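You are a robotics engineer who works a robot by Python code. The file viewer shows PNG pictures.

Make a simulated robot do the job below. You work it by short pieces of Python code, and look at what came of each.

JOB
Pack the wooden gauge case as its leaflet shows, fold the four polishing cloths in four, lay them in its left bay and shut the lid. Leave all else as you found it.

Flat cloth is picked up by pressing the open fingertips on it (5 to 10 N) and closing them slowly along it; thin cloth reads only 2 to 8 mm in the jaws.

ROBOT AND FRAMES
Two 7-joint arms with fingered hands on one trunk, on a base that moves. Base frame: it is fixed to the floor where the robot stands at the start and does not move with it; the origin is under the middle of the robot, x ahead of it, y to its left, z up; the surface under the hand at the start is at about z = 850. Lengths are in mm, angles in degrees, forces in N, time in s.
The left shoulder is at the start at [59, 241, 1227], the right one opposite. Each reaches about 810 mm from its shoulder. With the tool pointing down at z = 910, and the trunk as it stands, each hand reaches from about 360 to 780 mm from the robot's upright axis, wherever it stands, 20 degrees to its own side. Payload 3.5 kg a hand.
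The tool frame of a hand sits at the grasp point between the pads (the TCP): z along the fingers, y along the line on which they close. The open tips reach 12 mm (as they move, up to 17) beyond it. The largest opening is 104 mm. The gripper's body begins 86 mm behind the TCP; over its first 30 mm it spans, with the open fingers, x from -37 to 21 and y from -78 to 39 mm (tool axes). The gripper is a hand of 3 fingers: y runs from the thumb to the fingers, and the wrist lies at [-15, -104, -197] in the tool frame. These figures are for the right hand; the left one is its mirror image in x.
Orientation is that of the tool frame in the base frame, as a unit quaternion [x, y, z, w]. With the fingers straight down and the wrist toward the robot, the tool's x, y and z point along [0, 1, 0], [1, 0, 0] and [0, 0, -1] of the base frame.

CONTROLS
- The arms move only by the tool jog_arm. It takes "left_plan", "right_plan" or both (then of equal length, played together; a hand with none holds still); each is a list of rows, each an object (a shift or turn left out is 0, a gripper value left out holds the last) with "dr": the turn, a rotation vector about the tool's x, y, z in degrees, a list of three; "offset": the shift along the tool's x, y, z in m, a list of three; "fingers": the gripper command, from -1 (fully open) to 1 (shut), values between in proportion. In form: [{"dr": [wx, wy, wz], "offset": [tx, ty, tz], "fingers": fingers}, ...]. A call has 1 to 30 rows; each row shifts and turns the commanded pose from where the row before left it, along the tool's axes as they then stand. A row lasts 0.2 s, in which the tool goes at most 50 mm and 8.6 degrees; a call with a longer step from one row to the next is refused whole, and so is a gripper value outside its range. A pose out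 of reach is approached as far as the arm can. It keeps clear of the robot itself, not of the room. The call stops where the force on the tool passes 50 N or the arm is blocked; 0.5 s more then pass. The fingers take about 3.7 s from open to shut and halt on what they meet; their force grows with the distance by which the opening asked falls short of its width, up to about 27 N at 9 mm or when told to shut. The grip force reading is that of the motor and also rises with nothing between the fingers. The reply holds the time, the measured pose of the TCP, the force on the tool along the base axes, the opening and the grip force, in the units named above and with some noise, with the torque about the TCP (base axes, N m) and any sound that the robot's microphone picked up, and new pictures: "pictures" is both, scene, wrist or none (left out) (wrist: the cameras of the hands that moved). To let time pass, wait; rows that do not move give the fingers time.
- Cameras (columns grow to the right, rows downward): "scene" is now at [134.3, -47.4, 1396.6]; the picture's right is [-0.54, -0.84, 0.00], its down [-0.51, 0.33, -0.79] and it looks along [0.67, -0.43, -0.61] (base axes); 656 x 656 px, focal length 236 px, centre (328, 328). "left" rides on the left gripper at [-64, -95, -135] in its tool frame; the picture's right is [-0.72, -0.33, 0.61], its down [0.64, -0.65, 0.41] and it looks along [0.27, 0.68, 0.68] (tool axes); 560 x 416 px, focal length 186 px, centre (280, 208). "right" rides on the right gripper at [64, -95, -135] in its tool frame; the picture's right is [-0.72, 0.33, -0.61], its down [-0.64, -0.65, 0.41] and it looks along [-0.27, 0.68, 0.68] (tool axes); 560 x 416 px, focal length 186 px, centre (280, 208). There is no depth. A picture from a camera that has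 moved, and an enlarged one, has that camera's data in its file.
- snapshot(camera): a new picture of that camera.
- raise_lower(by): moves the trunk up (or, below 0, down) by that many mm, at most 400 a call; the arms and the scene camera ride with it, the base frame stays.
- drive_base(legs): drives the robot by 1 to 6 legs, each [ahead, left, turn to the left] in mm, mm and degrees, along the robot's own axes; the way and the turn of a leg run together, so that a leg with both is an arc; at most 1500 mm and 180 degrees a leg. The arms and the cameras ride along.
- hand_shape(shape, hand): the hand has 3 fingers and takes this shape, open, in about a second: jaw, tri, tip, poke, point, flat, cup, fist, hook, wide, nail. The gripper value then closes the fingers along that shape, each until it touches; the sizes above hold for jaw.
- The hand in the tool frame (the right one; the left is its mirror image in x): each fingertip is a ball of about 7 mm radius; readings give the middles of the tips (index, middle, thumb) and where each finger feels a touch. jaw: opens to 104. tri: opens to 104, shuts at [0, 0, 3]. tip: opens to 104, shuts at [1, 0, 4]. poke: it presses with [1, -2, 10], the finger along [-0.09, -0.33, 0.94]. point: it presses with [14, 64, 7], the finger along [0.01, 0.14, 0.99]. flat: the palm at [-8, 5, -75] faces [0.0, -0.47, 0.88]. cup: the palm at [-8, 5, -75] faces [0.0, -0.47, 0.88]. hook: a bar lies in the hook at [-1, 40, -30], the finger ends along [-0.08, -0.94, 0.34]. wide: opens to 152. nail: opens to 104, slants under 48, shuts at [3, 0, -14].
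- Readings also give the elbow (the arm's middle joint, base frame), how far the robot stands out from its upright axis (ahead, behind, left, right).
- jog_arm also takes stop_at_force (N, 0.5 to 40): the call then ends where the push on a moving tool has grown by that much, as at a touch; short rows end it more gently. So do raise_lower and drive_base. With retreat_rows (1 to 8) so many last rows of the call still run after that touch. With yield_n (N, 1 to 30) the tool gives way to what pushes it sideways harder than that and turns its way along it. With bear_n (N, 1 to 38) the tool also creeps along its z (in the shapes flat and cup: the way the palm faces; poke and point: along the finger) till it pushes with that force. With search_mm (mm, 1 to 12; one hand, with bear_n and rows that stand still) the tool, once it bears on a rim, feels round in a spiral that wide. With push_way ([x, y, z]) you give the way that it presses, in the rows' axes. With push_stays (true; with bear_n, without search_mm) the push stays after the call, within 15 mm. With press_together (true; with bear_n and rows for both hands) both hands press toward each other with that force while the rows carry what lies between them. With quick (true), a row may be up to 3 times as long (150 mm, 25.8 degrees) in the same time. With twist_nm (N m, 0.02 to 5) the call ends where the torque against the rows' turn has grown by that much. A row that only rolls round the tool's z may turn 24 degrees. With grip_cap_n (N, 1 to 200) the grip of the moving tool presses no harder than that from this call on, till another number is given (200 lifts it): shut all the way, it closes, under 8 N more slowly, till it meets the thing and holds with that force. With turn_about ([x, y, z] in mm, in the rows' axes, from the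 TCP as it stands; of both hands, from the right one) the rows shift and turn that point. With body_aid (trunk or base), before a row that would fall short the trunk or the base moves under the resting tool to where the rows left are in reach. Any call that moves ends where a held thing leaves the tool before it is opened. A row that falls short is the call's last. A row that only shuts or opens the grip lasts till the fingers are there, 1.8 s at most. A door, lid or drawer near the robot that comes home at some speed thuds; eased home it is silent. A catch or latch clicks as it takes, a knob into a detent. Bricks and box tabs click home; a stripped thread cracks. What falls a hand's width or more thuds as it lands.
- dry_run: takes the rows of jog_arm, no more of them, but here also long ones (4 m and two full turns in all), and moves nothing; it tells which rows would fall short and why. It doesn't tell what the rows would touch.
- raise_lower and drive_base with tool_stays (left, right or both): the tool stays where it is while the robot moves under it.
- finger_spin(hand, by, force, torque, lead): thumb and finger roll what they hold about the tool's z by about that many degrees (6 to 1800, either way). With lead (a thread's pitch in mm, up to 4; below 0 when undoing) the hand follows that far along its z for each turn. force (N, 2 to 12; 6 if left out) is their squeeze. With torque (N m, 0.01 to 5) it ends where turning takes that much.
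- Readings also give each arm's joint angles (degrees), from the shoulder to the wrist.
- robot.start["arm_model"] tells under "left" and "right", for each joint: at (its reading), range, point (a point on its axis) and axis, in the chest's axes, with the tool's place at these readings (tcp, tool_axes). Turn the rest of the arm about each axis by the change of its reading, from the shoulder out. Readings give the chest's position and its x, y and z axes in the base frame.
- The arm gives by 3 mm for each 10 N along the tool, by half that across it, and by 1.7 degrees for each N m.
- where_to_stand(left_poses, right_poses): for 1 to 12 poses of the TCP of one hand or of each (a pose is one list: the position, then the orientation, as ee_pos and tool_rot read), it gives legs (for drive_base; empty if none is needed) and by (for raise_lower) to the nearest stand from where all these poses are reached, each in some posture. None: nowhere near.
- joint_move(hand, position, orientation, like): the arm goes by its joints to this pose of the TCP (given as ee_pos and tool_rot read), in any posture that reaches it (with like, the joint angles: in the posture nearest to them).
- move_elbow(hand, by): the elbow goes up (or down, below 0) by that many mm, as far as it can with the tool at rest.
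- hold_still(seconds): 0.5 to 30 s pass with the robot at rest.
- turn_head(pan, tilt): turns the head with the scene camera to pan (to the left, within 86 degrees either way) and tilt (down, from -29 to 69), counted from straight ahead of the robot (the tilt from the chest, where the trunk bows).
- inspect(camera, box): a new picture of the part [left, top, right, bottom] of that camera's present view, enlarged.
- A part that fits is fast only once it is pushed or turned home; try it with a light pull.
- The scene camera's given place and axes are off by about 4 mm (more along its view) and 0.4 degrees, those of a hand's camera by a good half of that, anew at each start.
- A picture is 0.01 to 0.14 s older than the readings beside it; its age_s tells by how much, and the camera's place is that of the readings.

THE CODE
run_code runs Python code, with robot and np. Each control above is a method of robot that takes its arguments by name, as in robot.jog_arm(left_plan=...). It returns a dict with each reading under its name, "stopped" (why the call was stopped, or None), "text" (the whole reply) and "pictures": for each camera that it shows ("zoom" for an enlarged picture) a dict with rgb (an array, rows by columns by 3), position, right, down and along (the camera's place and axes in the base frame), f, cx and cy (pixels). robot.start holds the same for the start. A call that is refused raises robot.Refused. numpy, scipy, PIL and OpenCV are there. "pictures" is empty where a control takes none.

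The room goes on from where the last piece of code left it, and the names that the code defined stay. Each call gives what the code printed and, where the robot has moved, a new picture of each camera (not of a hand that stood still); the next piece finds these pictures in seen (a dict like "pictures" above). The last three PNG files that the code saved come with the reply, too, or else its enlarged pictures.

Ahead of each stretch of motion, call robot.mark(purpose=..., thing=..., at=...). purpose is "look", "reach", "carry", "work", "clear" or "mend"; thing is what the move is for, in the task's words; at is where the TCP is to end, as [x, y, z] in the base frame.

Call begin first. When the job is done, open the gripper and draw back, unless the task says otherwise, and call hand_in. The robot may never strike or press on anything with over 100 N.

Request:
begin()

```text
The code runs in /workdir/runs/start0.
t: 0.0
left_ee_pos: [470.7, -43.1, 1162.5]
left_tool_rot: [0.707, 0.707, -0.001, -0.001]
left_ft_force: [0.0, 0.0, 0.0]
left_ft_torque: [0.0, 0.0, 0.0]
left_grip_width: 103.7
left_grip_force: 0.0
left_shape: jaw
left_fingertips: [[-6.0, 57.6, 3.7], [10.4, 59.4, 4.1], [0.2, -59.4, 2.5]]
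left_joint angles: [113.0, 6.9, -82.8, 96.6, 70.4, -96.7, 87.3]
left_elbow: [348.0, 248.0, 1318.0]
right_ee_pos: [385.4, -435.5, 1123.1]
right_tool_rot: [0.707, 0.708, 0.001, 0.001]
right_ft_force: [0.0, 0.0, 0.0]
right_ft_torque: [0.0, 0.0, 0.0]
right_grip_width: 103.7
right_grip_force: 0.0
right_shape: jaw
right_fingertips: [[6.6, 58.5, 3.6], [-11.7, 58.9, 4.3], [-0.1, -59.6, 1.7]]
right_joint angles: [-9.1, 75.1, 46.3, 125.1, -101.4, 89.4, -156.3]
right_elbow: [63.0, -537.1, 1166.0]
trunk travel left (down, up): [-323.0, 431.0]
robot x, y, heading: [-4.9, -1.2, -0.1]
stands out: [550.0, 240.0, 310.0, 600.0]
chest position: [39.4, -0.0, 1229.3]
chest axes: [[0.994, 0.0, -0.1094], [0.0, 1.0, 0.0], [0.1094, 0.0, 0.994]]
head pan, tilt: [-32.8, 37.7]
at 0 s; pictures: scene, right, left
```

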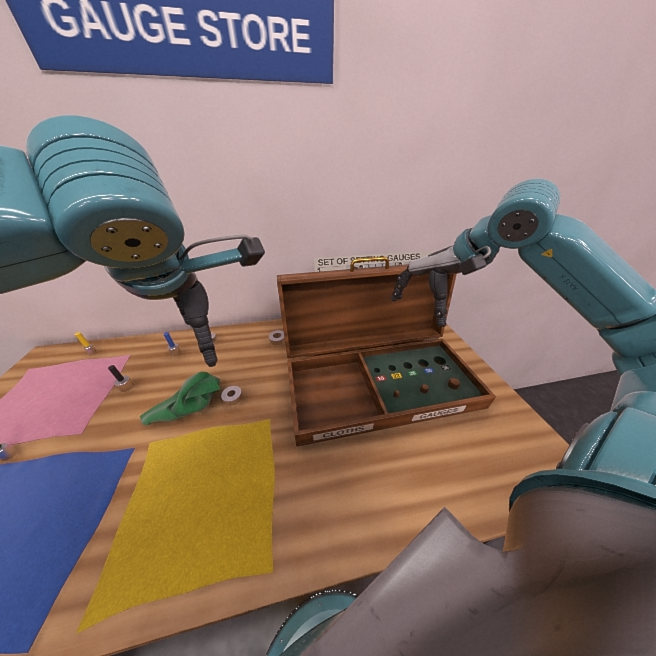

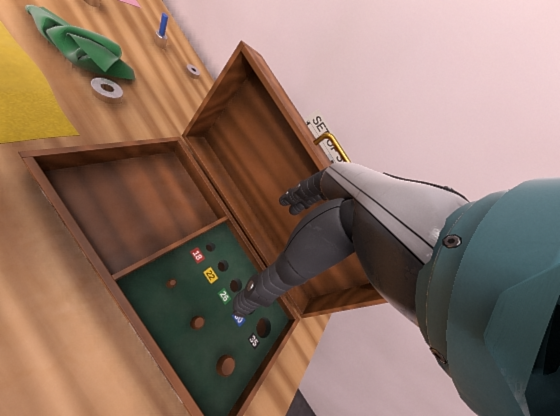

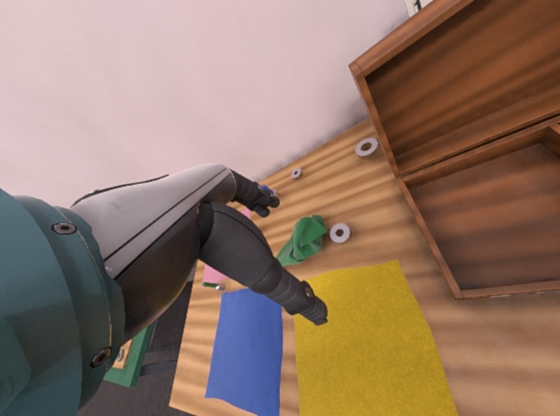

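```python
import json, time
from PIL import Image
print(robot.start.keys())
print(json.dumps(robot.start['arm_model'])[:3000])
r=robot.inspect(camera='scene', box=[260,230,510,480])
print(r['text'])
r=robot.inspect(camera='scene', box=[0,300,280,520])
r=robot.inspect(camera='scene', box=[305,230,435,300])
```

```text
dict_keys(['stopped', 'text', 't', 'left_ee_pos', 'left_tool_rot', 'left_ft_force', 'left_ft_torque', 'left_grip_width', 'left_grip_force', 'left_shape', 'left_fingertips', 'left_joint angles', 'left_elbow', 'right_ee_pos', 'right_tool_rot', 'right_ft_force', 'right_ft_torque', 'right_grip_width', 'right_grip_force', 'right_shape', 'right_fingertips', 'right_joint angles', 'right_elbow', 'trunk travel left (down, up)', 'robot x, y, heading', 'stands out', 'chest position', 'chest axes', 'head pan, tilt', 'pictures', 'arm_model'])
{"left": {"at": [112.97, 6.86, -82.76, 96.65, 70.44, -96.66, 87.34], "range": [[-66.0, 170.0], [-23.0, 147.0], [-147.0, 147.0], [2.0, 144.0], [-164.0, 164.0], [-115.0, 115.0], [-172.0, 172.0]], "point": [[20.0, 173.5, 0.0], [20.0, 240.5, 0.0], [102.7, 251.3, 35.1], [297.4, 248.2, 121.5], [319.6, 160.0, 143.5], [310.8, -27.8, 165.5], [348.5, -27.9, 125.4]], "axis": [[0.0, -1.0, 0.0], [-0.3902, 0.0, 0.9207], [-0.9142, -0.1194, -0.3874], [0.4009, -0.1252, -0.9075], [0.0463, 0.9921, -0.1164], [-0.7279, -0.0463, -0.6841], [-0.6848, 0.0006, 0.7287]], "slides": [false, false, false, false, false, false, false], "tcp": [436.0, -43.1, -19.3], "tool_axes": [[0.0005, 1.0, -0.0004], [0.9941, -0.0005, 0.1084], [0.1084, -0.0005, -0.9941]]}, "right": {"at": [-9.12, 75.1, 46.32, 125.06, -101.38, 89.36, -156.27], "range": [[-66.0, 170.0], [-23.0, 147.0], [-147.0, 147.0], [2.0, 144.0], [-164.0, 164.0], [-115.0, 115.0], [-172.0, 172.0]], "point": [[20.0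, -173.5, 0.0], [20.0, -240.5, 0.0], [16.3, -328.0, -23.0], [30.5, -537.3, -59.9], [102.5, -527.2, -1.0], [229.8, -451.0, 116.6], [267.5, -450.9, 76.7]], "axis": [[0.0, -1.0, 0.0], [-0.9874, 0.0, 0.1585], [-0.0408, -0.9664, -0.254], [-0.6083, -0.1776, 0.7736], [0.6722, 0.4028, 0.6211], [-0.2936, 0.9153, -0.2758], [0.6871, 0.0015, -0.7265]], "slides": [false, false, false, false, false, false, false], "tcp": [355.5, -435.6, -67.7], "tool_axes": [[-0.0014, 1.0, 0.0007], [0.9938, 0.0013, 0.1115], [0.1115, 0.0009, -0.9938]]}}
2.62 times; it has an f, cx and cy of its own
at 0 s; pictures: 002_zoom.png, 003_zoom.png, 004_zoom.png
```

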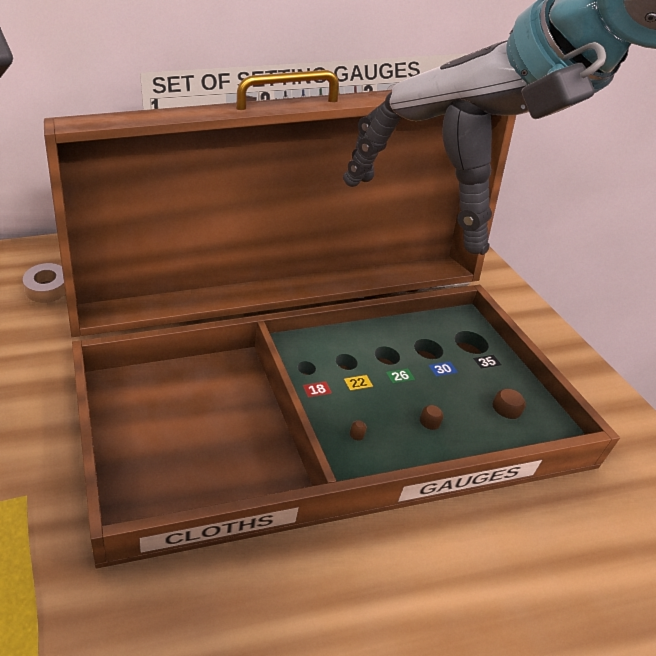

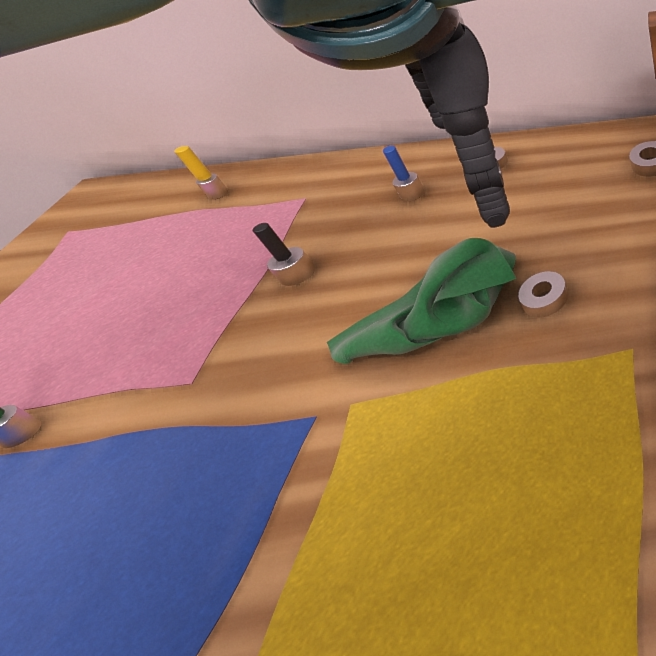

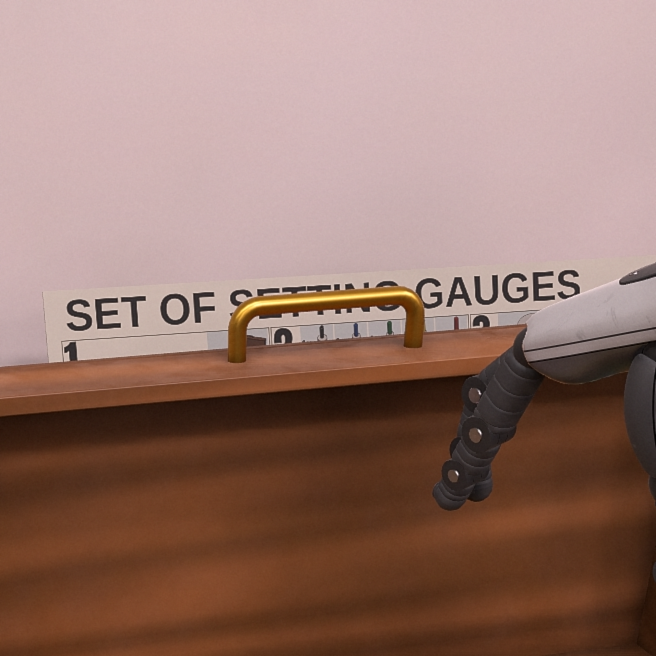

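```python
from scipy.spatial.transform import Rotation as Rot
import cv2
np.set_printoptions(precision=1, suppress=True, linewidth=160)
def ray(p,u,v):
    d=np.array(p['along'])+np.array(p['right'])*(u-p['cx'])/p['f']+np.array(p['down'])*(v-p['cy'])/p['f']
    return np.array(p['position'],float), d/np.linalg.norm(d)
def onz(p,u,v,z=850):
    o,d=ray(p,u,v); return o+d*(z-o[2])/d[2]
def proj(p,X):
    X=np.array(X,float)-np.array(p['position'])
    w=X@np.array(p['along'])
    return np.stack([p['cx']+p['f']*(X@np.array(p['right']))/w, p['cy']+p['f']*(X@np.array(p['down']))/w],-1)
def tri(*obs):
    A=np.zeros((3,3));b=np.zeros(3);rs=[]
    for p,u,v in obs:
        o,d=ray(p,u,v);M=np.eye(3)-np.outer(d,d);A+=M;b+=M@o;rs.append((o,M))
    X=np.linalg.solve(A,b)
    return X,[round(float(np.linalg.norm(M@(X-o))),1) for o,M in rs]
S0=robot.start['pictures']
s=S0['scene']
print({k:v for k,v in s.items() if k!='rgb'})
for n,uv in dict(case_fl=(296,447),case_fr=(489,408),y1=(270,420),y2=(152,441),y3=(78,632),y4=(273,571),edge1=(100,656),edge2=(500,540),tr=(570,450),tfar=(447,322),tfl=(35,346),tf2=(275,321)).items():
    print(n,onz(s,*uv))
print('lid TL',tri((s,277,276),(S0['right'],242,41),(S0['left'],349,65)))
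print('case FL top',tri((s,295,437),(S0['right'],20,153),(S0['left'],457,298)))
robot.mark(purpose='look',thing='table with gauges and cloths',at=[470,-43,1162])
r=robot.turn_head(pan=20,tilt=42)
print(r['text'])
S1=r['pictures']['scene']
```

```text
{'position': array([ 134.3,  -47.4, 1396.6]), 'right': array([-0.5, -0.8,  0. ]), 'down': array([-0.5,  0.3, -0.8]), 'along': array([ 0.7, -0.4, -0.6]), 'f': 236.1, 'cx': 328.0, 'cy': 328.0, 'age_s': 0.024}
case_fl [ 394.  -127.8  850. ]
case_fr [ 209.8 -600.8  850. ]
y1 [ 490.  -103.2  850. ]
y2 [589.2 148.9 850. ]
y3 [328.2 249.9 850. ]
y4 [235.2  -6.3 850. ]
edge1 [286.3 221.7 850. ]
edge2 [  55.4 -355.1  850. ]
tr [  50.7 -647.3  850. ]
tfar [ 508.8 -844.3  850. ]
tfl [1192.   472.6  850. ]
tf2 [ 880.6 -280.6  850. ]
lid TL (array([ 655.7, -235.5, 1136.8]), [5.0, 9.9, 5.2])
case FL top (array([ 395.6, -133.3,  895.5]), [4.7, 4.1, 4.8])
t: 1.6
left_ee_pos: [470.7, -43.1, 1162.5]
left_tool_rot: [0.707, 0.707, -0.001, -0.001]
left_ft_force: [0.1, -0.1, 0.0]
left_ft_torque: [0.01, 0.01, 0.0]
left_grip_width: 103.7
left_grip_force: 0.1
left_shape: jaw
left_fingertips: [[-6.0, 57.6, 3.7], [10.4, 59.4, 4.1], [0.2, -59.4, 2.5]]
left_joint angles: [113.0, 6.9, -82.8, 96.6, 70.4, -96.7, 87.3]
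left_elbow: [348.0, 248.0, 1318.0]
right_ee_pos: [385.4, -435.5, 1123.1]
right_tool_rot: [0.707, 0.708, 0.001, 0.0]
right_ft_force: [0.2, -0.2, 0.2]
right_ft_torque: [0.03, 0.04, 0.02]
right_grip_width: 103.7
right_grip_force: 0.1
right_shape: jaw
right_fingertips: [[6.6, 58.5, 3.6], [-11.7, 58.9, 4.3], [-0.1, -59.6, 1.7]]
right_joint angles: [-9.1, 75.1, 46.3, 125.1, -101.4, 89.4, -156.3]
right_elbow: [63.0, -537.1, 1166.0]
trunk travel left (down, up): [-323.0, 431.0]
robot x, y, heading: [-4.9, -1.2, -0.1]
stands out: [550.0, 240.0, 310.0, 600.0]
chest position: [39.4, -0.0, 1229.3]
chest axes: [[0.994, 0.0, -0.1094], [0.0, 1.0, 0.0], [0.1094, 0.0, 0.994]]
head pan, tilt: [20.1, 42.0]
at 2 s; pictures: scene
```

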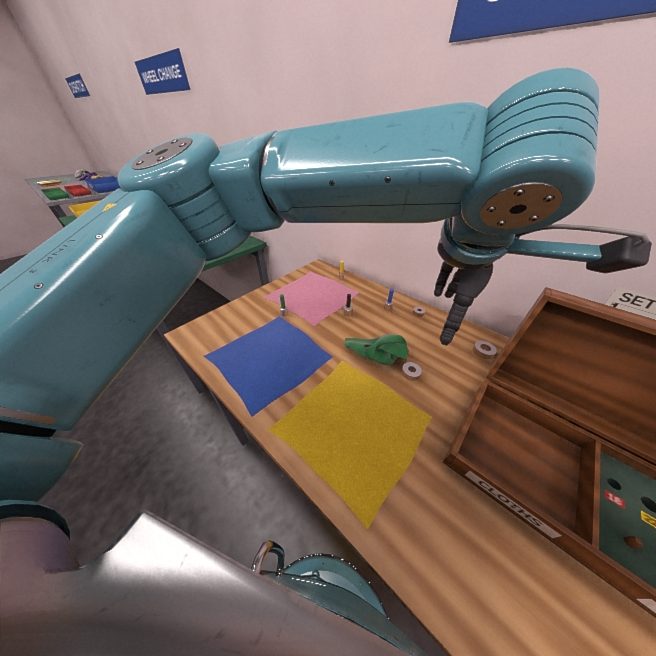

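```python
np.set_printoptions(precision=3, suppress=True, linewidth=160)
Z1=robot.inspect(camera='scene', box=[250,240,450,400])['pictures']['zoom']
Z2=robot.inspect(camera='scene', box=[150,230,510,560])['pictures']['zoom']
np.set_printoptions(precision=1, suppress=True, linewidth=160)
for n,uv in dict(fl=(162,333),bl=(318,259),e1=(450,656),e2=(300,490),back=(497,333)).items():
    print(n,onz(S1,*uv))
def topdown(p,x0,x1,y0,y1,z=850,sc=1.0,ang=0,grid=100,name=None,org=(0,0)):
    # rows: x from x1 (top) to x0 ; columns: y from y1 (left) to y0 ; in frame rotated by ang
    H=int((x1-x0)*sc);W=int((y1-y0)*sc)
    xs=x1-(np.arange(H)+.5)/sc; ys=y1-(np.arange(W)+.5)/sc
    X,Y=np.meshgrid(xs,ys,indexing='ij')
    c,s_=np.cos(np.radians(ang)),np.sin(np.radians(ang))
    P=np.stack([org[0]+c*X-s_*Y,org[1]+s_*X+c*Y,np.full_like(X,z)],-1)
    uv=proj(p,P.reshape(-1,3)).reshape(H,W,2).astype(np.float32)
    w=(P-np.array(p['position']))@np.array(p['along'])
    uv[w<=0]=-10
    im=cv2.remap(np.ascontiguousarray(p['rgb']),uv[...,0]-0.5,uv[...,1]-0.5,cv2.INTER_CUBIC)
    if grid:
        ov=im.copy()
        for gx in np.arange(np.ceil(x0/grid)*grid,x1,grid):
            r_=int((x1-gx)*sc);cv2.line(ov,(0,r_),(W,r_),(255,255,255),1);cv2.putText(im,str(int(gx)),(2,r_-2),0,0.4,(0,0,0),1);cv2.putText(ov,str(int(gx)),(2,r_-2),0,0.4,(0,0,0),1)
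        for gy in np.arange(np.ceil(y0/grid)*grid,y1,grid):
            c_=int((y1-gy)*sc);cv2.line(ov,(c_,0),(c_,H),(255,255,255),1);cv2.putText(im,str(int(gy)),(c_+2,12),0,0.4,(0,0,0),1);cv2.putText(ov,str(int(gy)),(c_+2,12),0,0.4,(0,0,0),1)
        im=cv2.addWeighted(im,0.7,ov,0.3,0)
    if name: Image.fromarray(im).save(name)
    return im
_=topdown(S1,100,1050,-800,1000,sc=0.75,ang=-21.8,name='top1.png')
Image.fromarray(Z1['rgb']).save('z1.png');Image.fromarray(Z2['rgb']).save('z2.png')
```

```text
fl [490.3 747.2 850. ]
bl [1177.1  461.4  850. ]
e1 [ 140.9 -145.3  850. ]
e2 [243.9 124.7 850. ]
back [ 874.  -304.2  850. ]
at 2 s; pictures: top1.png, z1.png, z2.png
```

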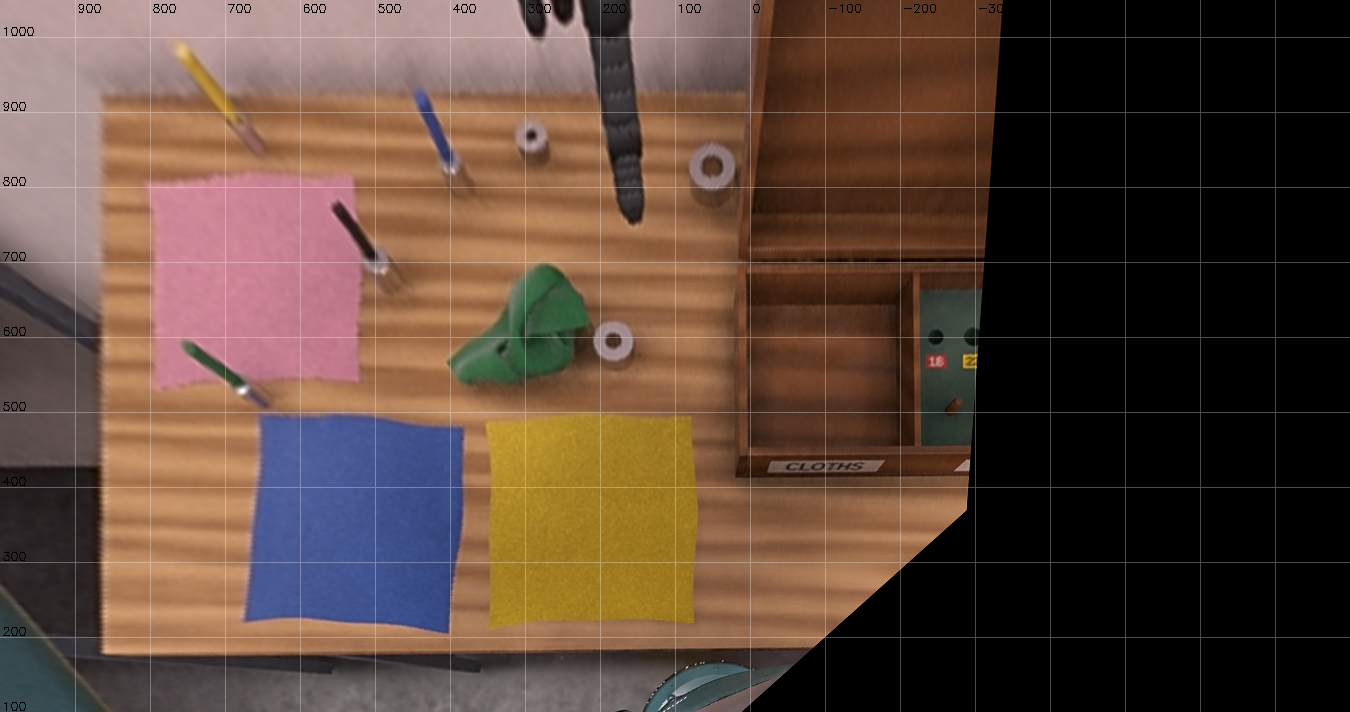

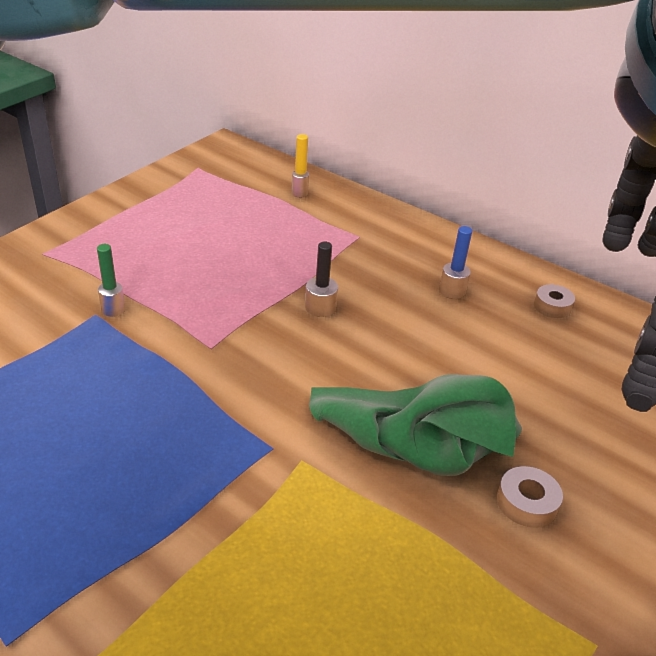

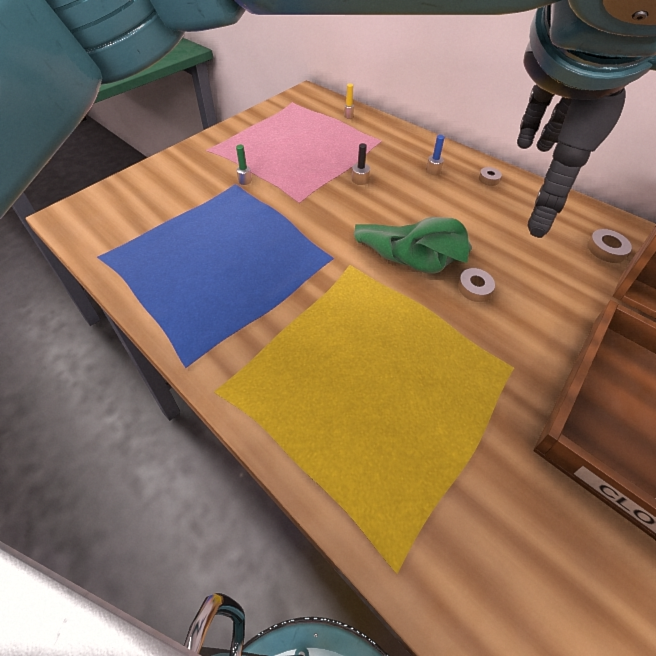

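```python
ANG=-21.8
Rt=Rot.from_euler('z',ANG,degrees=True).as_matrix()
def T(P): return np.array(P,float)@Rt      # base -> table frame
def B(P): return np.array(P,float)@Rt.T    # table -> base
ZR=robot.inspect(camera='right', box=[280,90,380,180])['pictures']['zoom']
ZL=robot.inspect(camera='left', box=[340,0,470,100])['pictures']['zoom']
ZS=robot.inspect(camera='scene', box=[536,250,656,370])['pictures']['zoom']
print(T(S1['position']), T(s['position']))
```

```text
[ 119.4   79.  1390.1] [ 142.3    5.9 1396.6]
at 2 s; pictures: 009_zoom.png, 010_zoom.png, 011_zoom.png
```

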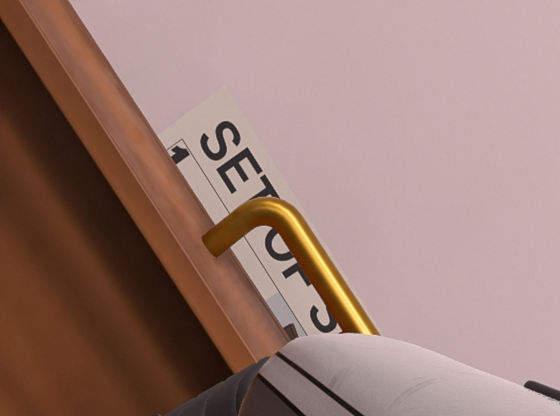

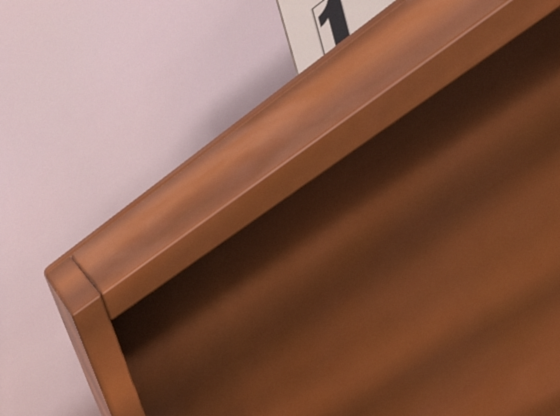

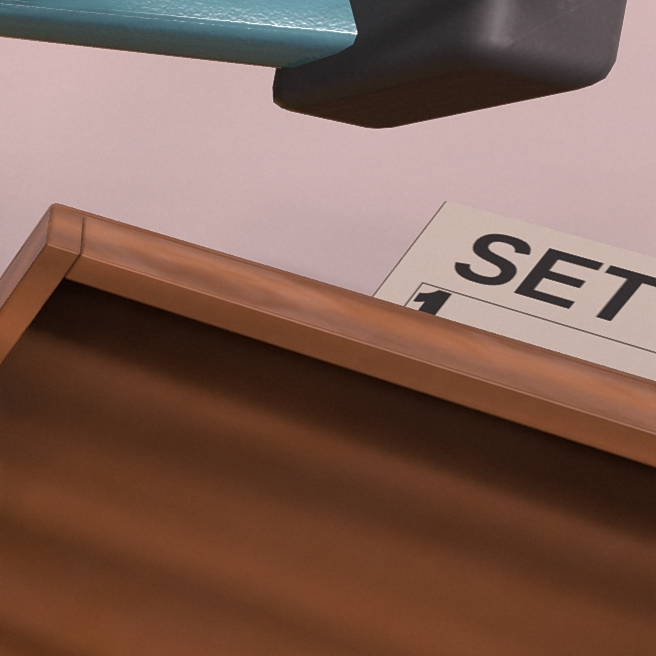

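```python
X,e=tri((ZR,224,85),(ZS,445,201),(s,313.7,257.6));print('leaflet TL',T(X),e)
X,e=tri((ZL,45,272),(ZS,53,205),(s,277,275));print('lid TL',T(X),e)
X,e=tri((ZL,337,22),(ZS,430,303),(ZR,180,154));print('1',T(X),e)
print(robot.start['text'])
```

```text
leaflet TL [ 853.6  -89.8 1118.8] [1.9, 1.9, 2.9]
lid TL [ 699.9   25.4 1141.1] [1.3, 1.6, 2.0]
1 [ 830.6 -105.3 1087.1] [3.2, 1.6, 1.6]
t: 0.0
left_ee_pos: [470.7, -43.1, 1162.5]
left_tool_rot: [0.707, 0.707, -0.001, -0.001]
left_ft_force: [0.0, 0.0, 0.0]
left_ft_torque: [0.0, 0.0, 0.0]
left_grip_width: 103.7
left_grip_force: 0.0
left_shape: jaw
left_fingertips: [[-6.0, 57.6, 3.7], [10.4, 59.4, 4.1], [0.2, -59.4, 2.5]]
left_joint angles: [113.0, 6.9, -82.8, 96.6, 70.4, -96.7, 87.3]
left_elbow: [348.0, 248.0, 1318.0]
right_ee_pos: [385.4, -435.5, 1123.1]
right_tool_rot: [0.707, 0.708, 0.001, 0.001]
right_ft_force: [0.0, 0.0, 0.0]
right_ft_torque: [0.0, 0.0, 0.0]
right_grip_width: 103.7
right_grip_force: 0.0
right_shape: jaw
right_fingertips: [[6.6, 58.5, 3.6], [-11.7, 58.9, 4.3], [-0.1, -59.6, 1.7]]
right_joint angles: [-9.1, 75.1, 46.3, 125.1, -101.4, 89.4, -156.3]
right_elbow: [63.0, -537.1, 1166.0]
trunk travel left (down, up): [-323.0, 431.0]
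robot x, y, heading: [-4.9, -1.2, -0.1]
stands out: [550.0, 240.0, 310.0, 600.0]
chest position: [39.4, -0.0, 1229.3]
chest axes: [[0.994, 0.0, -0.1094], [0.0, 1.0, 0.0], [0.1094, 0.0, 0.994]]
head pan, tilt: [-32.8, 37.7]
at 2 s; pictures: none, as the robot has not moved
```

```python
ST={}
def upd(r):
    for k,v in r.items():
        if k not in('pictures','text'): ST[k]=v
    return r
upd(robot.start); upd(r if 'left_ee_pos' in r else robot.start)
def pose(h):
    return T(ST[h+'_ee_pos']), Rt.T@Rot.from_quat(ST[h+'_tool_rot']).as_matrix()
R0=np.array([[0,1,0],[1,0,0],[0,0,-1.]]).T
def ori(yaw=0,pitch=0,roll=0):
    # table frame. yaw about vertical; pitch>0: fingers point forward (tool y side); roll>0: fingers point to the left
    return Rot.from_euler('z',yaw,degrees=True).as_matrix()@Rot.from_euler('y',-pitch,degrees=True).as_matrix()@Rot.from_euler('x',roll,degrees=True).as_matrix()@R0
CAM={'left':dict(p=[-64,-95,-135],r=[-0.72,-0.33,0.61],d=[0.64,-0.65,0.41],a=[0.27,0.68,0.68]),'right':dict(p=[64,-95,-135],r=[-0.72,0.33,-0.61],d=[-0.64,-0.65,0.41],a=[-0.27,0.68,0.68])}
def simcam(h,p,R):
    c=CAM[h];return dict(position=np.array(p)+R@c['p'],right=R@c['r'],down=R@c['d'],along=R@c['a'],f=186,cx=280,cy=208)
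def mkrows(p0,R_0,poses):
    rows=[];p=np.array(p0,float);R=R_0
    for q in poses:
        pp,RR=q[0],q[1]
        row={'offset':[float(x) for x in R.T@(np.array(pp)-p)/1000],'dr':[float(x) for x in Rot.from_matrix(R.T@RR).as_rotvec(degrees=True)]}
        if len(q)>2 and q[2] is not None: row['fingers']=float(q[2])
        rows.append(row);p=np.array(pp,float);R=RR
    return rows
def qpose(p,R): return [float(x) for x in B(p)]+[float(x) for x in Rot.from_matrix(Rt@R).as_quat()]
print(pose('right'),pose('left'))
L=np.array([(853,-90,1119),(853,-490,1119),(770,-490,880),(770,-90,880)])
ims=[]
for p,o in [((790,-400,1215),(21.8,0,0)),((780,-420,1215),(0,0,0)),((760,-400,1215),(0,-15,0)),((800,-480,1215),(-20,0,0))]:
    c=simcam('right',p,ori(*o));print(c['position'])
    im=S0['right']['rgb'].copy();cv2.polylines(im,[proj(c,L).astype(np.int32)],True,(0,255,0),2);ims.append(im)
    rr=robot.dry_run(right_plan=mkrows(*pose('right'),[(np.array(p),ori(*o))]));print(rr['text'])
Image.fromarray(np.vstack([np.hstack(ims[:2]),np.hstack(ims[2:])])).save('sim.png')
```

```text
(array([ 519.6, -261.2, 1123.1]), array([[-0.4,  0.9,  0. ],
       [ 0.9,  0.4,  0. ],
       [ 0. ,  0. , -1. ]])) (array([ 453. ,  134.8, 1162.5]), array([[-0.4,  0.9, -0. ],
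       [ 0.9,  0.4, -0. ],
       [ 0. , -0. , -1. ]]))
[ 678.  -375.9 1350. ]
right hand would fall short: row 1 (row 1: joint 7 at its end (1 is at the shoulder); short by 199.0 mm and 0.0 degrees; no clear posture reaches the last pose from here; it does with the base 71.0 mm ahead and -71.0 to the left; it does with the tool turned by [-21.0, -21.0, 0.0] degrees about the base axes; with body_aid the robot looks for a place from which the rows are in reach)
right fingertips at the last pose, as now bent (base frame): [[643.0, -659.0, 1212.0], [644.0, -676.0, 1211.0], [526.0, -665.0, 1213.0]]
[ 685. -356. 1350.]
right hand would fall short: row 1 (row 1: joint 7 at its end (1 is at the shoulder); short by 104.0 mm and 6.0 degrees; no clear posture reaches the last pose from here; it does with the base 71.0 mm ahead and -71.0 to the left; it does with the tool turned by [-11.0, -28.0, 0.0] degrees about the base axes; with body_aid the robot looks for a place from which the rows are in reach)
right fingertips at the last pose, as now bent (base frame): [[624.0, -696.0, 1212.0], [619.0, -712.0, 1211.0], [513.0, -658.0, 1213.0]]
[ 703.2 -336.  1370. ]
right hand would fall short: row 1 (row 1: joint 7 at its end (1 is at the shoulder); short by 106.0 mm and 10.0 degrees; no clear posture reaches the last pose from here; it does with the base 71.0 mm ahead and -71.0 to the left and the trunk moved by 150.0; it does with the tool turned by [-11.0, -28.0, 0.0] degrees about the base axes; with body_aid the robot looks for a place from which the rows are in reach)
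right fingertips at the last pose, as now bent (base frame): [[611.0, -669.0, 1197.0], [605.0, -685.0, 1196.0], [504.0, -632.0, 1229.0]]
[ 732.6 -387.4 1350. ]
right hand would fall short: row 1 (row 1: joint 7 at its end (1 is at the shoulder); short by 76.0 mm and 8.0 degrees; no clear posture reaches the last pose from here; it does with the base 71.0 mm ahead and -71.0 to the left; it does with the tool turned by [-20.0, -22.0, 0.0] degrees about the base axes; with body_aid the robot looks for a place from which the rows are in reach)
right fingertips at the last pose, as now bent (base frame): [[612.0, -777.0, 1212.0], [601.0, -790.0, 1211.0], [520.0, -703.0, 1213.0]]
at 2 s; pictures: scene, sim.png
```

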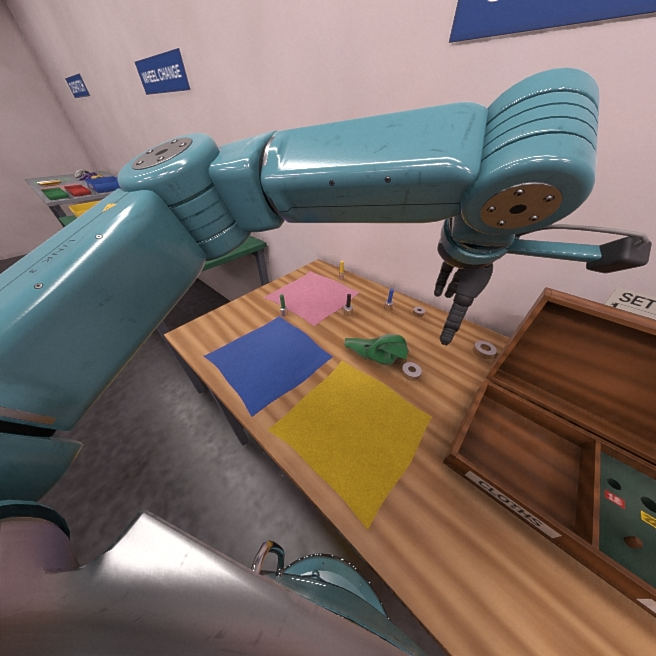

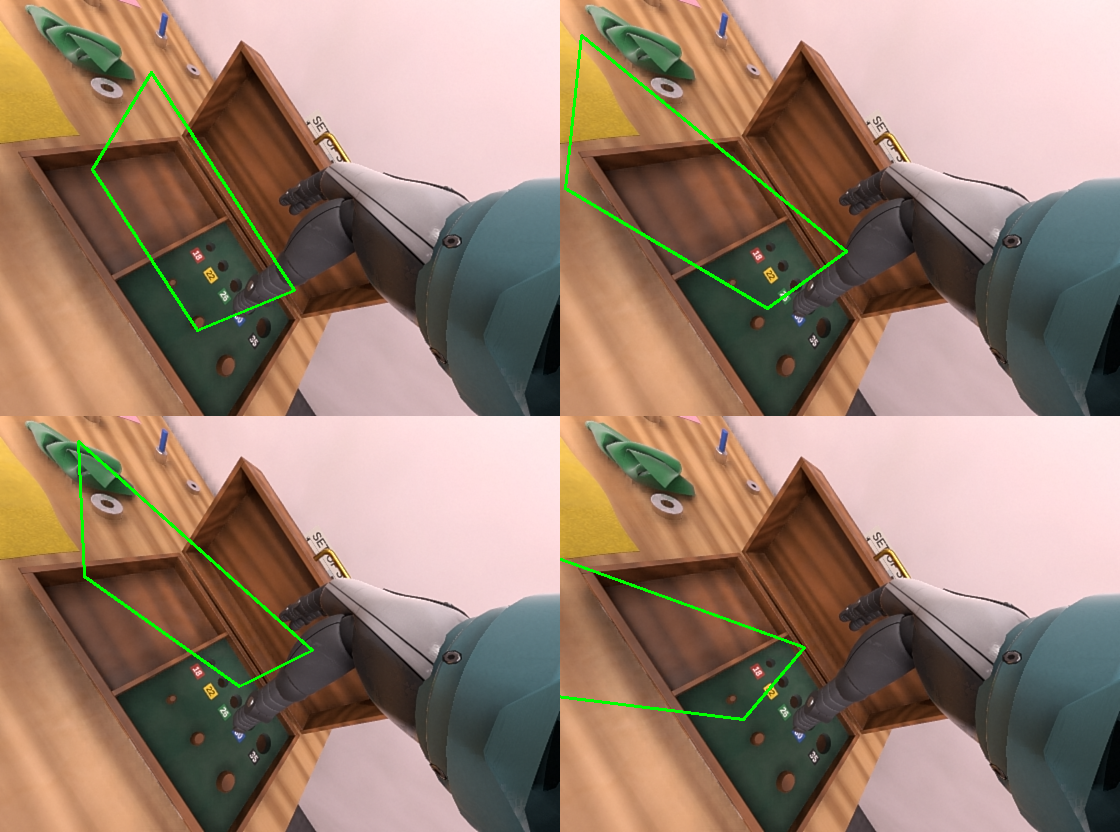

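```python
from scipy.optimize import least_squares
AM=robot.start['arm_model']
for h in AM:
    for k in('at','range','point','axis','tcp','tool_axes'): AM[h][k]=np.array(AM[h][k],float)
    AM[h]['axis']/=np.linalg.norm(AM[h]['axis'],axis=1)[:,None]
    U,_,V=np.linalg.svd(AM[h]['tool_axes'].T);AM[h]['R']=U@V
def rod(a,t):
    K=np.array([[0,-a[2],a[1]],[a[2],0,-a[0]],[-a[1],a[0],0]]);return np.eye(3)+np.sin(t)*K+(1-np.cos(t))*K@K
def chest():
    return T(ST['chest position']), Rt.T@np.array(ST['chest axes']).T
def fk(h,q,ch=None,full=False):
    m=AM[h];cp,cR=ch if ch is not None else chest()
    R=cR.copy();t=np.array(cp,float);pts=[];axs=[]
    for i in range(7):
        p=R@m['point'][i]+t;a=R@m['axis'][i];pts.append(p);axs.append(a)
        Ri=rod(a,np.radians(q[i]-m['at'][i]))
        R=Ri@R;t=Ri@(t-p)+p
    P=R@m['tcp']+t;RR=R@m['R']
    return (P,RR,np.array(pts),np.array(axs)) if full else (P,RR)
def ik(h,p,R,q0,ch=None,it=60,marg=3,center=0.0):
    m=AM[h];q=np.array(q0,float);lo=m['range'][:,0]+marg;hi=m['range'][:,1]-marg
    for k in range(it):
        P,RR,pts,axs=fk(h,q,ch,True)
        e=np.r_[np.array(p)-P,200*Rot.from_matrix(R@RR.T).as_rotvec()]
        if np.linalg.norm(e)<0.3 and (center==0 or k>25):break
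        J=np.vstack([np.cross(axs,P-pts).T,200*axs.T])
        w=np.ones(7)
        for _ in range(3):
            Jw=J*w;Ji=Jw.T@np.linalg.inv(Jw@Jw.T+25*np.eye(6));dq=Ji@e
            if center:
                u=(q-(lo+hi)/2)/((hi-lo)/2);g=-center*u**3*w;dq=dq+(g-Ji@(Jw@g))
            dq=np.degrees(dq)*w
            bad=((q<=lo+1e-6)&(dq<0))|((q>=hi-1e-6)&(dq>0))
            if not bad.any():break
            w[bad]=0
        dq*=min(1,15/max(1e-9,np.abs(dq).max()));q=np.clip(q+dq,lo,hi)
    P,RR=fk(h,q,ch)
    return q,np.linalg.norm(P-p),np.degrees(Rot.from_matrix(R@RR.T).magnitude())
for h in('left','right'):
    P,RR,pts,axs=fk(h,ST[h+'_joint angles'],full=True);print(P,pose(h)[0]);print(pts)
    print('pts in tool',(pts[4:]-P)@RR, axs[4:]@RR)
    P,RR,pts,axs=fk(h,[0]*7,ch=(np.zeros(3),np.eye(3)),full=True);print('zero',pts,axs,P)
for p,o in [((840,-380,1215),(0,25,0)),((860,-380,1230),(0,35,0)),((830,-330,1215),(0,20,0)),((830,-430,1215),(-20,25,0)),((860,-400,1250),(-15,35,0))]:
    c=simcam('right',p,ori(*o))
    print(p,o,'cam',c['position'],ik('right',np.array(p),ori(*o),ST['right_joint angles']),proj(c,L).tolist())
```

```text
[ 453.4  135.6 1162.6] [ 453.   134.8 1162.5]
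[[  -9.4  183.1 1227.1]
 [ -34.3  245.3 1227.1]
 [  41.6  287.3 1253. ]
 [ 231.1  360.  1317.7]
 [ 286.7  287.3 1337.1]
 [ 350.9  110.6 1359.9]
 [ 381.6  122.9 1315.9]]
pts in tool [[ 202.9  -98.2 -174.4]
 [  15.2 -104.4 -197.3]
 [  15.1  -71.3 -153.3]] [[ 1.   0.   0.1]
 [-0.  -0.8  0.6]
 [-0.  -0.6 -0.8]]
zero [[  20.   173.5    0. ]
 [  20.   240.5    0. ]
 [  20.   240.5  -90.5]
 [  48.8  240.4 -301.6]
 [  20.   240.5 -390.6]
 [  19.9  240.4 -579.9]
 [  20.   240.4 -634.9]] [[ 0. -1.  0.]
 [ 1.  0. -0.]
 [ 0.  0.  1.]
 [ 0. -1.  0.]
 [ 0.  0.  1.]
 [ 0. -1.  0.]
 [ 0.  0.  1.]] [ -15.4  225.3 -800.3]
[ 519.4 -261.3 1123.1] [ 519.6 -261.2 1123.1]
[[ 119.5 -139.1 1227.1]
 [ 144.4 -201.3 1227.1]
 [ 171.1 -284.8 1204.7]
 [ 258.2 -475.4 1166.4]
 [ 326.9 -437.  1217.1]
 [ 427.9 -314.4 1320.1]
 [ 458.6 -302.  1276.3]]
pts in tool [[ -91.1 -244.1  -94.4]
 [ -15.1 -104.4 -197.2]
 [ -15.1  -71.4 -153.3]] [[ 0.4  0.7 -0.5]
 [ 0.9 -0.3  0.2]
 [ 0.   0.6  0.8]]
zero [[  20.  -173.5    0. ]
 [  20.  -240.5    0. ]
 [  20.  -240.5  -90.5]
 [  48.8 -240.5 -301.6]
 [  20.1 -240.4 -390.7]
 [  20.1 -240.4 -580. ]
 [  20.1 -240.4 -634.9]] [[ 0. -1.  0.]
 [-1.  0. -0.]
 [-0.  0. -1.]
 [-0. -1. -0.]
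 [ 0.  0. -1.]
 [-0. -1. -0.]
 [-0.  0. -1.]] [ -15.2 -225.3 -800.3]
(840, -380, 1215) (0, 25, 0) cam [ 696.8 -316.  1297.2] (array([ -50.4,  119.1,   54.9,   46.3,  -85.3,   34.2, -169. ]), np.float64(9.005404217934291), np.float64(3.25242418000392)) [[-95.00291196213738, 81.40724957122069], [286.29901919641924, 329.8356325273692], [160.70921220986122, 468.5068035068561], [-306.2469300538104, 331.611331650386]]
(860, -380, 1230) (0, 35, 0) cam [ 704.7 -316.  1286.1] (array([ -56.8,  118.4,   63.4,   45.7,  -90. ,   24.8, -169. ]), np.float64(2.5144218847885904), np.float64(1.148713330427232)) [[-222.137552155945, 86.12993256273026], [278.5848612703166, 368.44174638060497], [111.79561503257435, 607.9837950163858], [-934.0123708499775, 543.5776049891442]]
(830, -330, 1215) (0, 20, 0) cam [ 694.6 -266.  1309.4] (array([ -46.9,  126.6,   44.9,   45.8,  -74.6,   38.5, -169. ]), np.float64(0.051419333777961346), np.float64(0.028856112172248684)) [[12.809756054797504, 128.77343143084977], [311.51213669719453, 332.3396150714003], [202.29103842693635, 436.05687948718287], [-119.18806726642862, 316.7959848032696]]
(830, -430, 1215) (-20, 25, 0) cam [ 717.4 -320.9 1297.2] (array([ -44.2,  124.6,   35.9,   44.8,  -94.2,   36.2, -142. ]), np.float64(0.027873801610448758), np.float64(0.003779523051336878)) [[-1567.2611271508251, -228.82184469794424], [254.82212716754697, 287.8842981434871], [154.99328543001832, 423.36239294898735], [-1533.298271752587, 727.3220187266354]]
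(860, -400, 1250) (-15, 35, 0) cam [ 726.6 -298.  1306.1] (array([ -45.4,  126.9,   36.2,   44.6, -101.4,   26.4, -135.6]), np.float64(0.14020766557007375), np.float64(0.02614466204834593)) [[-1435.2417067256501, -3.022962959083401], [254.22204319360836, 349.79227461686963], [120.81520089384986, 558.5093796269775], [-31684.662482115888, 12390.322327062158]]
at 2 s; pictures: none, as the robot has not moved
```

```python
print('lid front TL',T(tri((ZL,75,315),(ZS,48,245))[0]))
mask=np.zeros((416,560),np.uint8)
cv2.fillPoly(mask,[np.array([(228,308),(290,230),(275,195),(330,158),(420,175),(470,195),(560,175),(560,416),(455,416),(415,330),(345,275),(245,325)],np.int32)],1)
HM={'right':mask,'left':mask[:,::-1]}
LP=np.array([(a*x0+(1-a)*850,y,a*880+(1-a)*1100) for x0 in(780,850) for a in(0,.5,1) for y in(-100,-290,-480)],float)
def score(h,p,R):
    c=simcam(h,p,R);d=LP-c['position'];w=d@c['along']
    if (w<=10).any():return -1
    uv=proj(c,LP)
    if (uv[:,0]<4).any() or (uv[:,0]>555).any() or (uv[:,1]<4).any() or (uv[:,1]>411).any():return -1
    if HM[h][uv[:,1].astype(int),uv[:,0].astype(int)].any():return -1
    o=c['position']
    if o[0]<703:
        zc=o[2]+d[:,2]*(703-o[0])/d[:,0]
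        if (zc<1145).any():return -1
    up=np.tile([0,0,1.],(len(LP),1));up[:9]=[0.3,0,0.95]
    J=np.stack([proj(c,LP+up)-uv,proj(c,LP+[0,1,0])-uv],-1)
    return np.linalg.svd(J,compute_uv=False)[:,1].min()*6
rng=np.random.default_rng(0);res=[]
sh=np.array([144.4,-201.3,1227.1])
for i in range(150000):
    p=rng.uniform([620,-520,1215],[830,-100,1300]);o=rng.uniform([-90,-35,-30],[45,30,30])
    R=ori(*o)
    if np.linalg.norm(p+R@[-15,-104,-197]-sh)>565:continue
    sc=score('right',p,R)
    if sc>0:res.append((sc,p,o))
res.sort(key=lambda a:-a[0]);print(len(res))
for sc,p,o in res[:25]:
    q,e1,e2=ik('right',p,ori(*o),ST['right_joint angles']);print(round(sc,2),p,o,simcam('right',p,ori(*o))['position'],q,round(e1,1))
```

```text
lid front TL [ 668.2   22.9 1139.3]
3707
1.8 [ 813.8 -292.1 1256.2] [ 35.4   9.8 -28.4] [ 655.4 -256.8 1327. ] [ -16.9  133.1    9.1   69.   -88.9   27.3 -169. ] 78.8
1.46 [ 798.3 -262.4 1244.8] [ 35.6   7.9 -19.7] [ 648.5 -239.6 1336.3] [ -18.7  126.9   20.3   71.4  -88.9   37.2 -169. ] 77.2
1.44 [ 797.7 -304.8 1256.2] [ 30.3   8.1 -22.2] [ 648.7 -264.2 1342.8] [ -14.7  127.4   14.7   68.8  -88.7   37.9 -169. ] 84.7
1.41 [ 799.  -335.6 1220.9] [ 9.3 17.5  1.8] [ 659.3 -297.8 1322.9] [ -42.6  114.2   55.7   59.2  -86.7   45.2 -169. ] 16.2
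1.39 [ 802.3 -278.4 1219.3] [ 20.2  12.3 -15. ] [ 659.  -228.  1310.3] [ -34.8  125.5   37.3   62.3  -87.    43.  -169. ] 33.4
1.36 [ 801.2 -318.6 1221.6] [ 24.4   8.3 -16.7] [ 659.6 -273.1 1317.6] [ -18.9  122.8   18.8   64.9  -87.3   40.6 -169. ] 95.0
1.36 [ 790.2 -300.2 1269.8] [ 26.8  11.7 -13.4] [ 643.9 -269.4 1364.6] [ -16.6  120.5   26.3   67.5  -88.1   44.7 -169. ] 78.4
1.29 [ 791.4 -227.5 1267.3] [ 35.9   2.7 -25.4] [ 643.  -192.  1357.2] [ -17.3  132.7   20.7   69.5  -88.    44.2 -169. ] 107.3
1.27 [ 801.8 -388.9 1228.4] [-13.3  18.3  24.2] [ 669.1 -354.1 1340.3] [ -57.4  112.6   78.4   43.8  -78.4   47.6 -169. ] 0.1
1.27 [ 784.8 -353.8 1217.2] [-12.8  16.1  28. ] [ 653.9 -331.  1334.2] [ -33.3  113.1   36.4   56.7  -58.7   36.9 -164.2] 0.0
1.27 [ 783.8 -263.2 1270.1] [ 17.5  14.4 -12. ] [ 640.7 -213.2 1361.5] [ -32.8  126.5   43.8   62.   -85.5   50.2 -169. ] 19.4
1.24 [ 790.6 -319.7 1222.5] [-2.5 15.  23.3] [ 660.5 -308.4 1342.1] [ -63.   113.6   88.1   50.6  -80.5   53.4 -169. ] 2.0
1.23 [ 803.5 -264.7 1220.9] [ 16.5  11.  -16.5] [ 665.4 -201.6 1312. ] [ -46.6  127.3   56.6   57.8  -95.7   52.7 -169. ] 14.1
1.23 [ 771.4 -360.7 1269.8] [-10.9  19.2  23.9] [ 635.8 -330.8 1379.6] [ -26.2  113.3   38.2   57.6  -67.1   43.  -162.8] 0.0
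1.23 [ 787.7 -293.2 1266.4] [ 20.   10.7 -15.3] [ 646.8 -240.9 1360. ] [ -32.8  121.    49.5   63.1  -96.4   55.  -169. ] 45.9
1.2 [ 784.5 -319.8 1251.7] [15.5 12.  -6.7] [ 648.4 -275.1 1355.8] [ -35.3  115.8   54.    61.4  -93.7   55.2 -169. ] 43.7
1.2 [ 790.9 -200.9 1271.8] [ 17.6  13.4 -23.5] [ 647.2 -128.5 1345.5] [ -37.4  140.3   41.3   60.8  -90.3   51.5 -161.8] 0.0
1.2 [ 811.2 -260.7 1234.4] [ 21.6   7.4 -20.9] [ 671.5 -199.9 1324.5] [ -37.1  132.6   37.7   57.9  -88.3   47.1 -169. ] 33.3
1.19 [ 798.7 -293.8 1236.4] [ 25.4   2.1 -25.1] [ 660.3 -232.  1327.9] [ -28.   125.7   35.    64.4  -98.7   51.9 -169. ] 77.6
1.19 [ 792.1 -245.3 1281.9] [ 26.2   6.3 -23.9] [ 647.9 -190.2 1368.5] [ -27.4  128.7   40.2   62.2  -95.1   55.2 -169. ] 85.4
1.18 [ 776.2 -302.2 1231.6] [ 4.4 13.7 14.1] [ 647.3 -282.8 1351.4] [ -63.   114.4   93.    56.   -90.    60.3 -169. ] 2.9
1.17 [ 800.2 -313.7 1249.6] [ 5.  16.4  1.7] [ 665.6 -265.2 1353.9] [ -45.   121.2   60.4   52.1  -85.2   51.3 -169. ] 6.4
1.17 [ 801.8 -199.4 1263.1] [ 20.1  10.3 -25. ] [ 658.5 -129.5 1340. ] [ -42.7  141.3   47.2   54.8  -90.    53.6 -169. ] 1.2
1.17 [ 791.3 -260.8 1232.7] [ 26.3   2.7 -21.9] [ 653.3 -206.7 1329.5] [ -28.9  125.2   38.3   64.4  -95.7   54.2 -169. ] 91.5
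1.17 [ 780.6 -249.4 1245.3] [ 9.8 15.  -3.2] [ 644.5 -200.4 1347.5] [ -34.7  128.2   40.3   62.5  -78.    46.4 -163.4] 0.0
at 2 s; pictures: none, as the robot has not moved
```

```python
from scipy.spatial.transform import Slerp
def curve(wps,blend=60):
    # wps: list of (p,R); returns dense list with rounded corners
    P=[np.array(w[0],float) for w in wps];Rs=[w[1] for w in wps];n=len(P)
    def at(u):
        i=min(int(u),n-2);t=u-i
        return P[i]*(1-t)+P[i+1]*t, Rs[i]@Rot.from_rotvec(t*Rot.from_matrix(Rs[i].T@Rs[i+1]).as_rotvec()).as_matrix()
    Ls=[max(np.linalg.norm(P[i+1]-P[i]),1e-6) for i in range(n-1)]
    bl=blend if hasattr(blend,'__len__') else [blend]*n
    out=[]
    for u in np.linspace(0,n-1,80*(n-1)+1):
        p,R=at(u);k=int(round(u))
        if 0<k<n-1 and bl[k]>0:
            a=min(0.5,bl[k]/Ls[k-1]);b=min(0.5,bl[k]/Ls[k])
            if k-a<u<k+b:
                t=0.5*(u-(k-a))/a if u<k else 0.5+0.5*(u-k)/b
                pa,_=at(k-a);pb,_=at(k+b);p=(1-t)**2*pa+2*t*(1-t)*P[k]+t*t*pb
        out.append((p,R,u))
    return out
def sample(cv,v=42,w=7.5,n=None,ease=(1,1)):
    ds=[0]+[max(np.linalg.norm(cv[i+1][0]-cv[i][0])/v,np.degrees(Rot.from_matrix(cv[i][1].T@cv[i+1][1]).magnitude())/w)+1e-9 for i in range(len(cv)-1)]
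    S=np.cumsum(ds);tot=S[-1]
    def prof(N):
        sp=np.ones(N)
        if ease[0] and N>2: sp[0]=0.45
        if ease[0] and N>5: sp[1]=0.8
        if ease[1] and N>2: sp[-1]=0.35
        if ease[1] and N>5: sp[-2]=0.7
        return sp
    N=1
    while prof(N).sum()<tot-1e-6:N+=1
    if n: N=max(N,n)
    sp=prof(N);tt=np.cumsum(sp)/sp.sum()*tot;out=[]
    for t in tt:
        i=min(max(np.searchsorted(S,t)-1,0),len(cv)-2);a=np.clip((t-S[i])/(S[i+1]-S[i]),0,1)
        R=cv[i][1]@Rot.from_rotvec(a*Rot.from_matrix(cv[i][1].T@cv[i+1][1]).as_rotvec()).as_matrix()
        out.append([cv[i][0]*(1-a)+cv[i+1][0]*a,R,None,cv[i][2]*(1-a)+cv[i+1][2]*a])
    return out
def path(h,wps,v=42,w=7.5,blend=60,n=None,fingers=None,ease=(1,1),start=None):
    p0,R_0=start if start is not None else pose(h)
    W=[(p0,R_0)]
    for x in wps: W.append((np.array(x[0],float),W[-1][1] if x[1] is None else x[1]))
    ps=sample(curve(W,blend),v,w,n,ease)
    if fingers is not None: ps[0][2]=fingers
    return ps
def brief(r):
    out=[f"t={r.get('t')} stopped={r.get('stopped')}"]
    for h in('left','right'):
        if h+'_ee_pos' in r:
            p,R=pose(h);e=Rot.from_matrix(R@R0.T).as_euler('ZYX',degrees=True)*[1,-1,1]
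            out.append(f"{h[0].upper()} p={p} ori={e} F={T(r[h+'_ft_force'])} w={r[h+'_grip_width']} gf={r[h+'_grip_force']} {r[h+'_shape']} q={np.round(r[h+'_joint angles']).astype(int).tolist()}")
    known=('t:','left_ee','left_tool','left_ft','left_grip','left_shape','left_joint','left_elbow','left_fingertips','right_ee','right_tool','right_ft','right_grip','right_shape','right_joint','right_elbow','right_fingertips','trunk travel','robot x','stands out','chest ','head pan')
    out+=[l for l in r['text'].split('\n') if not l.startswith(known)]
    print('\n'.join(out))
def rowsfor(left,right):
    kw={}
    if left is not None: kw['left_plan']=mkrows(*pose('left'),left)
    if right is not None: kw['right_plan']=mkrows(*pose('right'),right)
    if left is not None and right is not None:
        N=max(len(left),len(right))
        for k in kw: kw[k]+=[{'offset':[0,0,0]} for _ in range(N-len(kw[k]))]
    return kw
def dry(left=None,right=None):
    kw=rowsfor(left,right)
    N=max(len(v) for v in kw.values())
    if N>30:
        idx=sorted(set(np.round(np.linspace(0,N-1,30)).astype(int)))
        f=lambda a: None if a is None else [a[min(i,len(a)-1)] for i in idx]
        kw=rowsfor(f(left),f(right))
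    t=robot.dry_run(**kw)['text'];t='\n'.join(l for l in t.split('\n') if 'fingertips at the last' not in l);print(N,'rows:',t);return 'fall short' not in t and 'falls short' not in t
def go(left=None,right=None,quiet=False,**opt):
    kw=rowsfor(left,right);N=max(len(v) for v in kw.values())
    for i in range(0,N,30):
        r=upd(robot.jog_arm(**{k:v[i:i+30] for k,v in kw.items()},**opt))
        if r['stopped']:break
    if not quiet or r['stopped']:brief(r)
    return r
def mark(purpose,thing,at): robot.mark(purpose=purpose,thing=thing,at=[float(x) for x in B(at)])
def snap(c): return robot.snapshot(camera=c)['pictures'][c]
def zoom(c,box): return robot.inspect(camera=c,box=[int(b) for b in box])['pictures']['zoom']
ps=path('right',[((570,-295,1228),ori(8,5,8)),((792,-380,1230),ori(-20,17,25))])
print(score('right',ps[-1][0],ps[-1][1]))
if dry(right=ps):
    mark('look','leaflet behind the lid',ps[-1][0]);r=go(right=ps)
```

```text
-1
10 rows: every row is in reach
t=4.1 stopped=None
L p=[ 453.   134.8 1162.5] ori=[21.8 -0.   0. ] F=[0.3 0.2 0.1] w=103.7 gf=0.0 jaw q=[113, 7, -83, 97, 70, -97, 87]
R p=[ 791.8 -379.6 1231.2] ori=[-20.   16.9  25.1] F=[0.2 0.2 0.6] w=103.7 gf=0.1 jaw q=[-34, 114, 40, 56, -75, 39, -150]
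right joints allow a turn about the tool's z of: [60.0, -10.0]
at 4 s; pictures: scene, right
```

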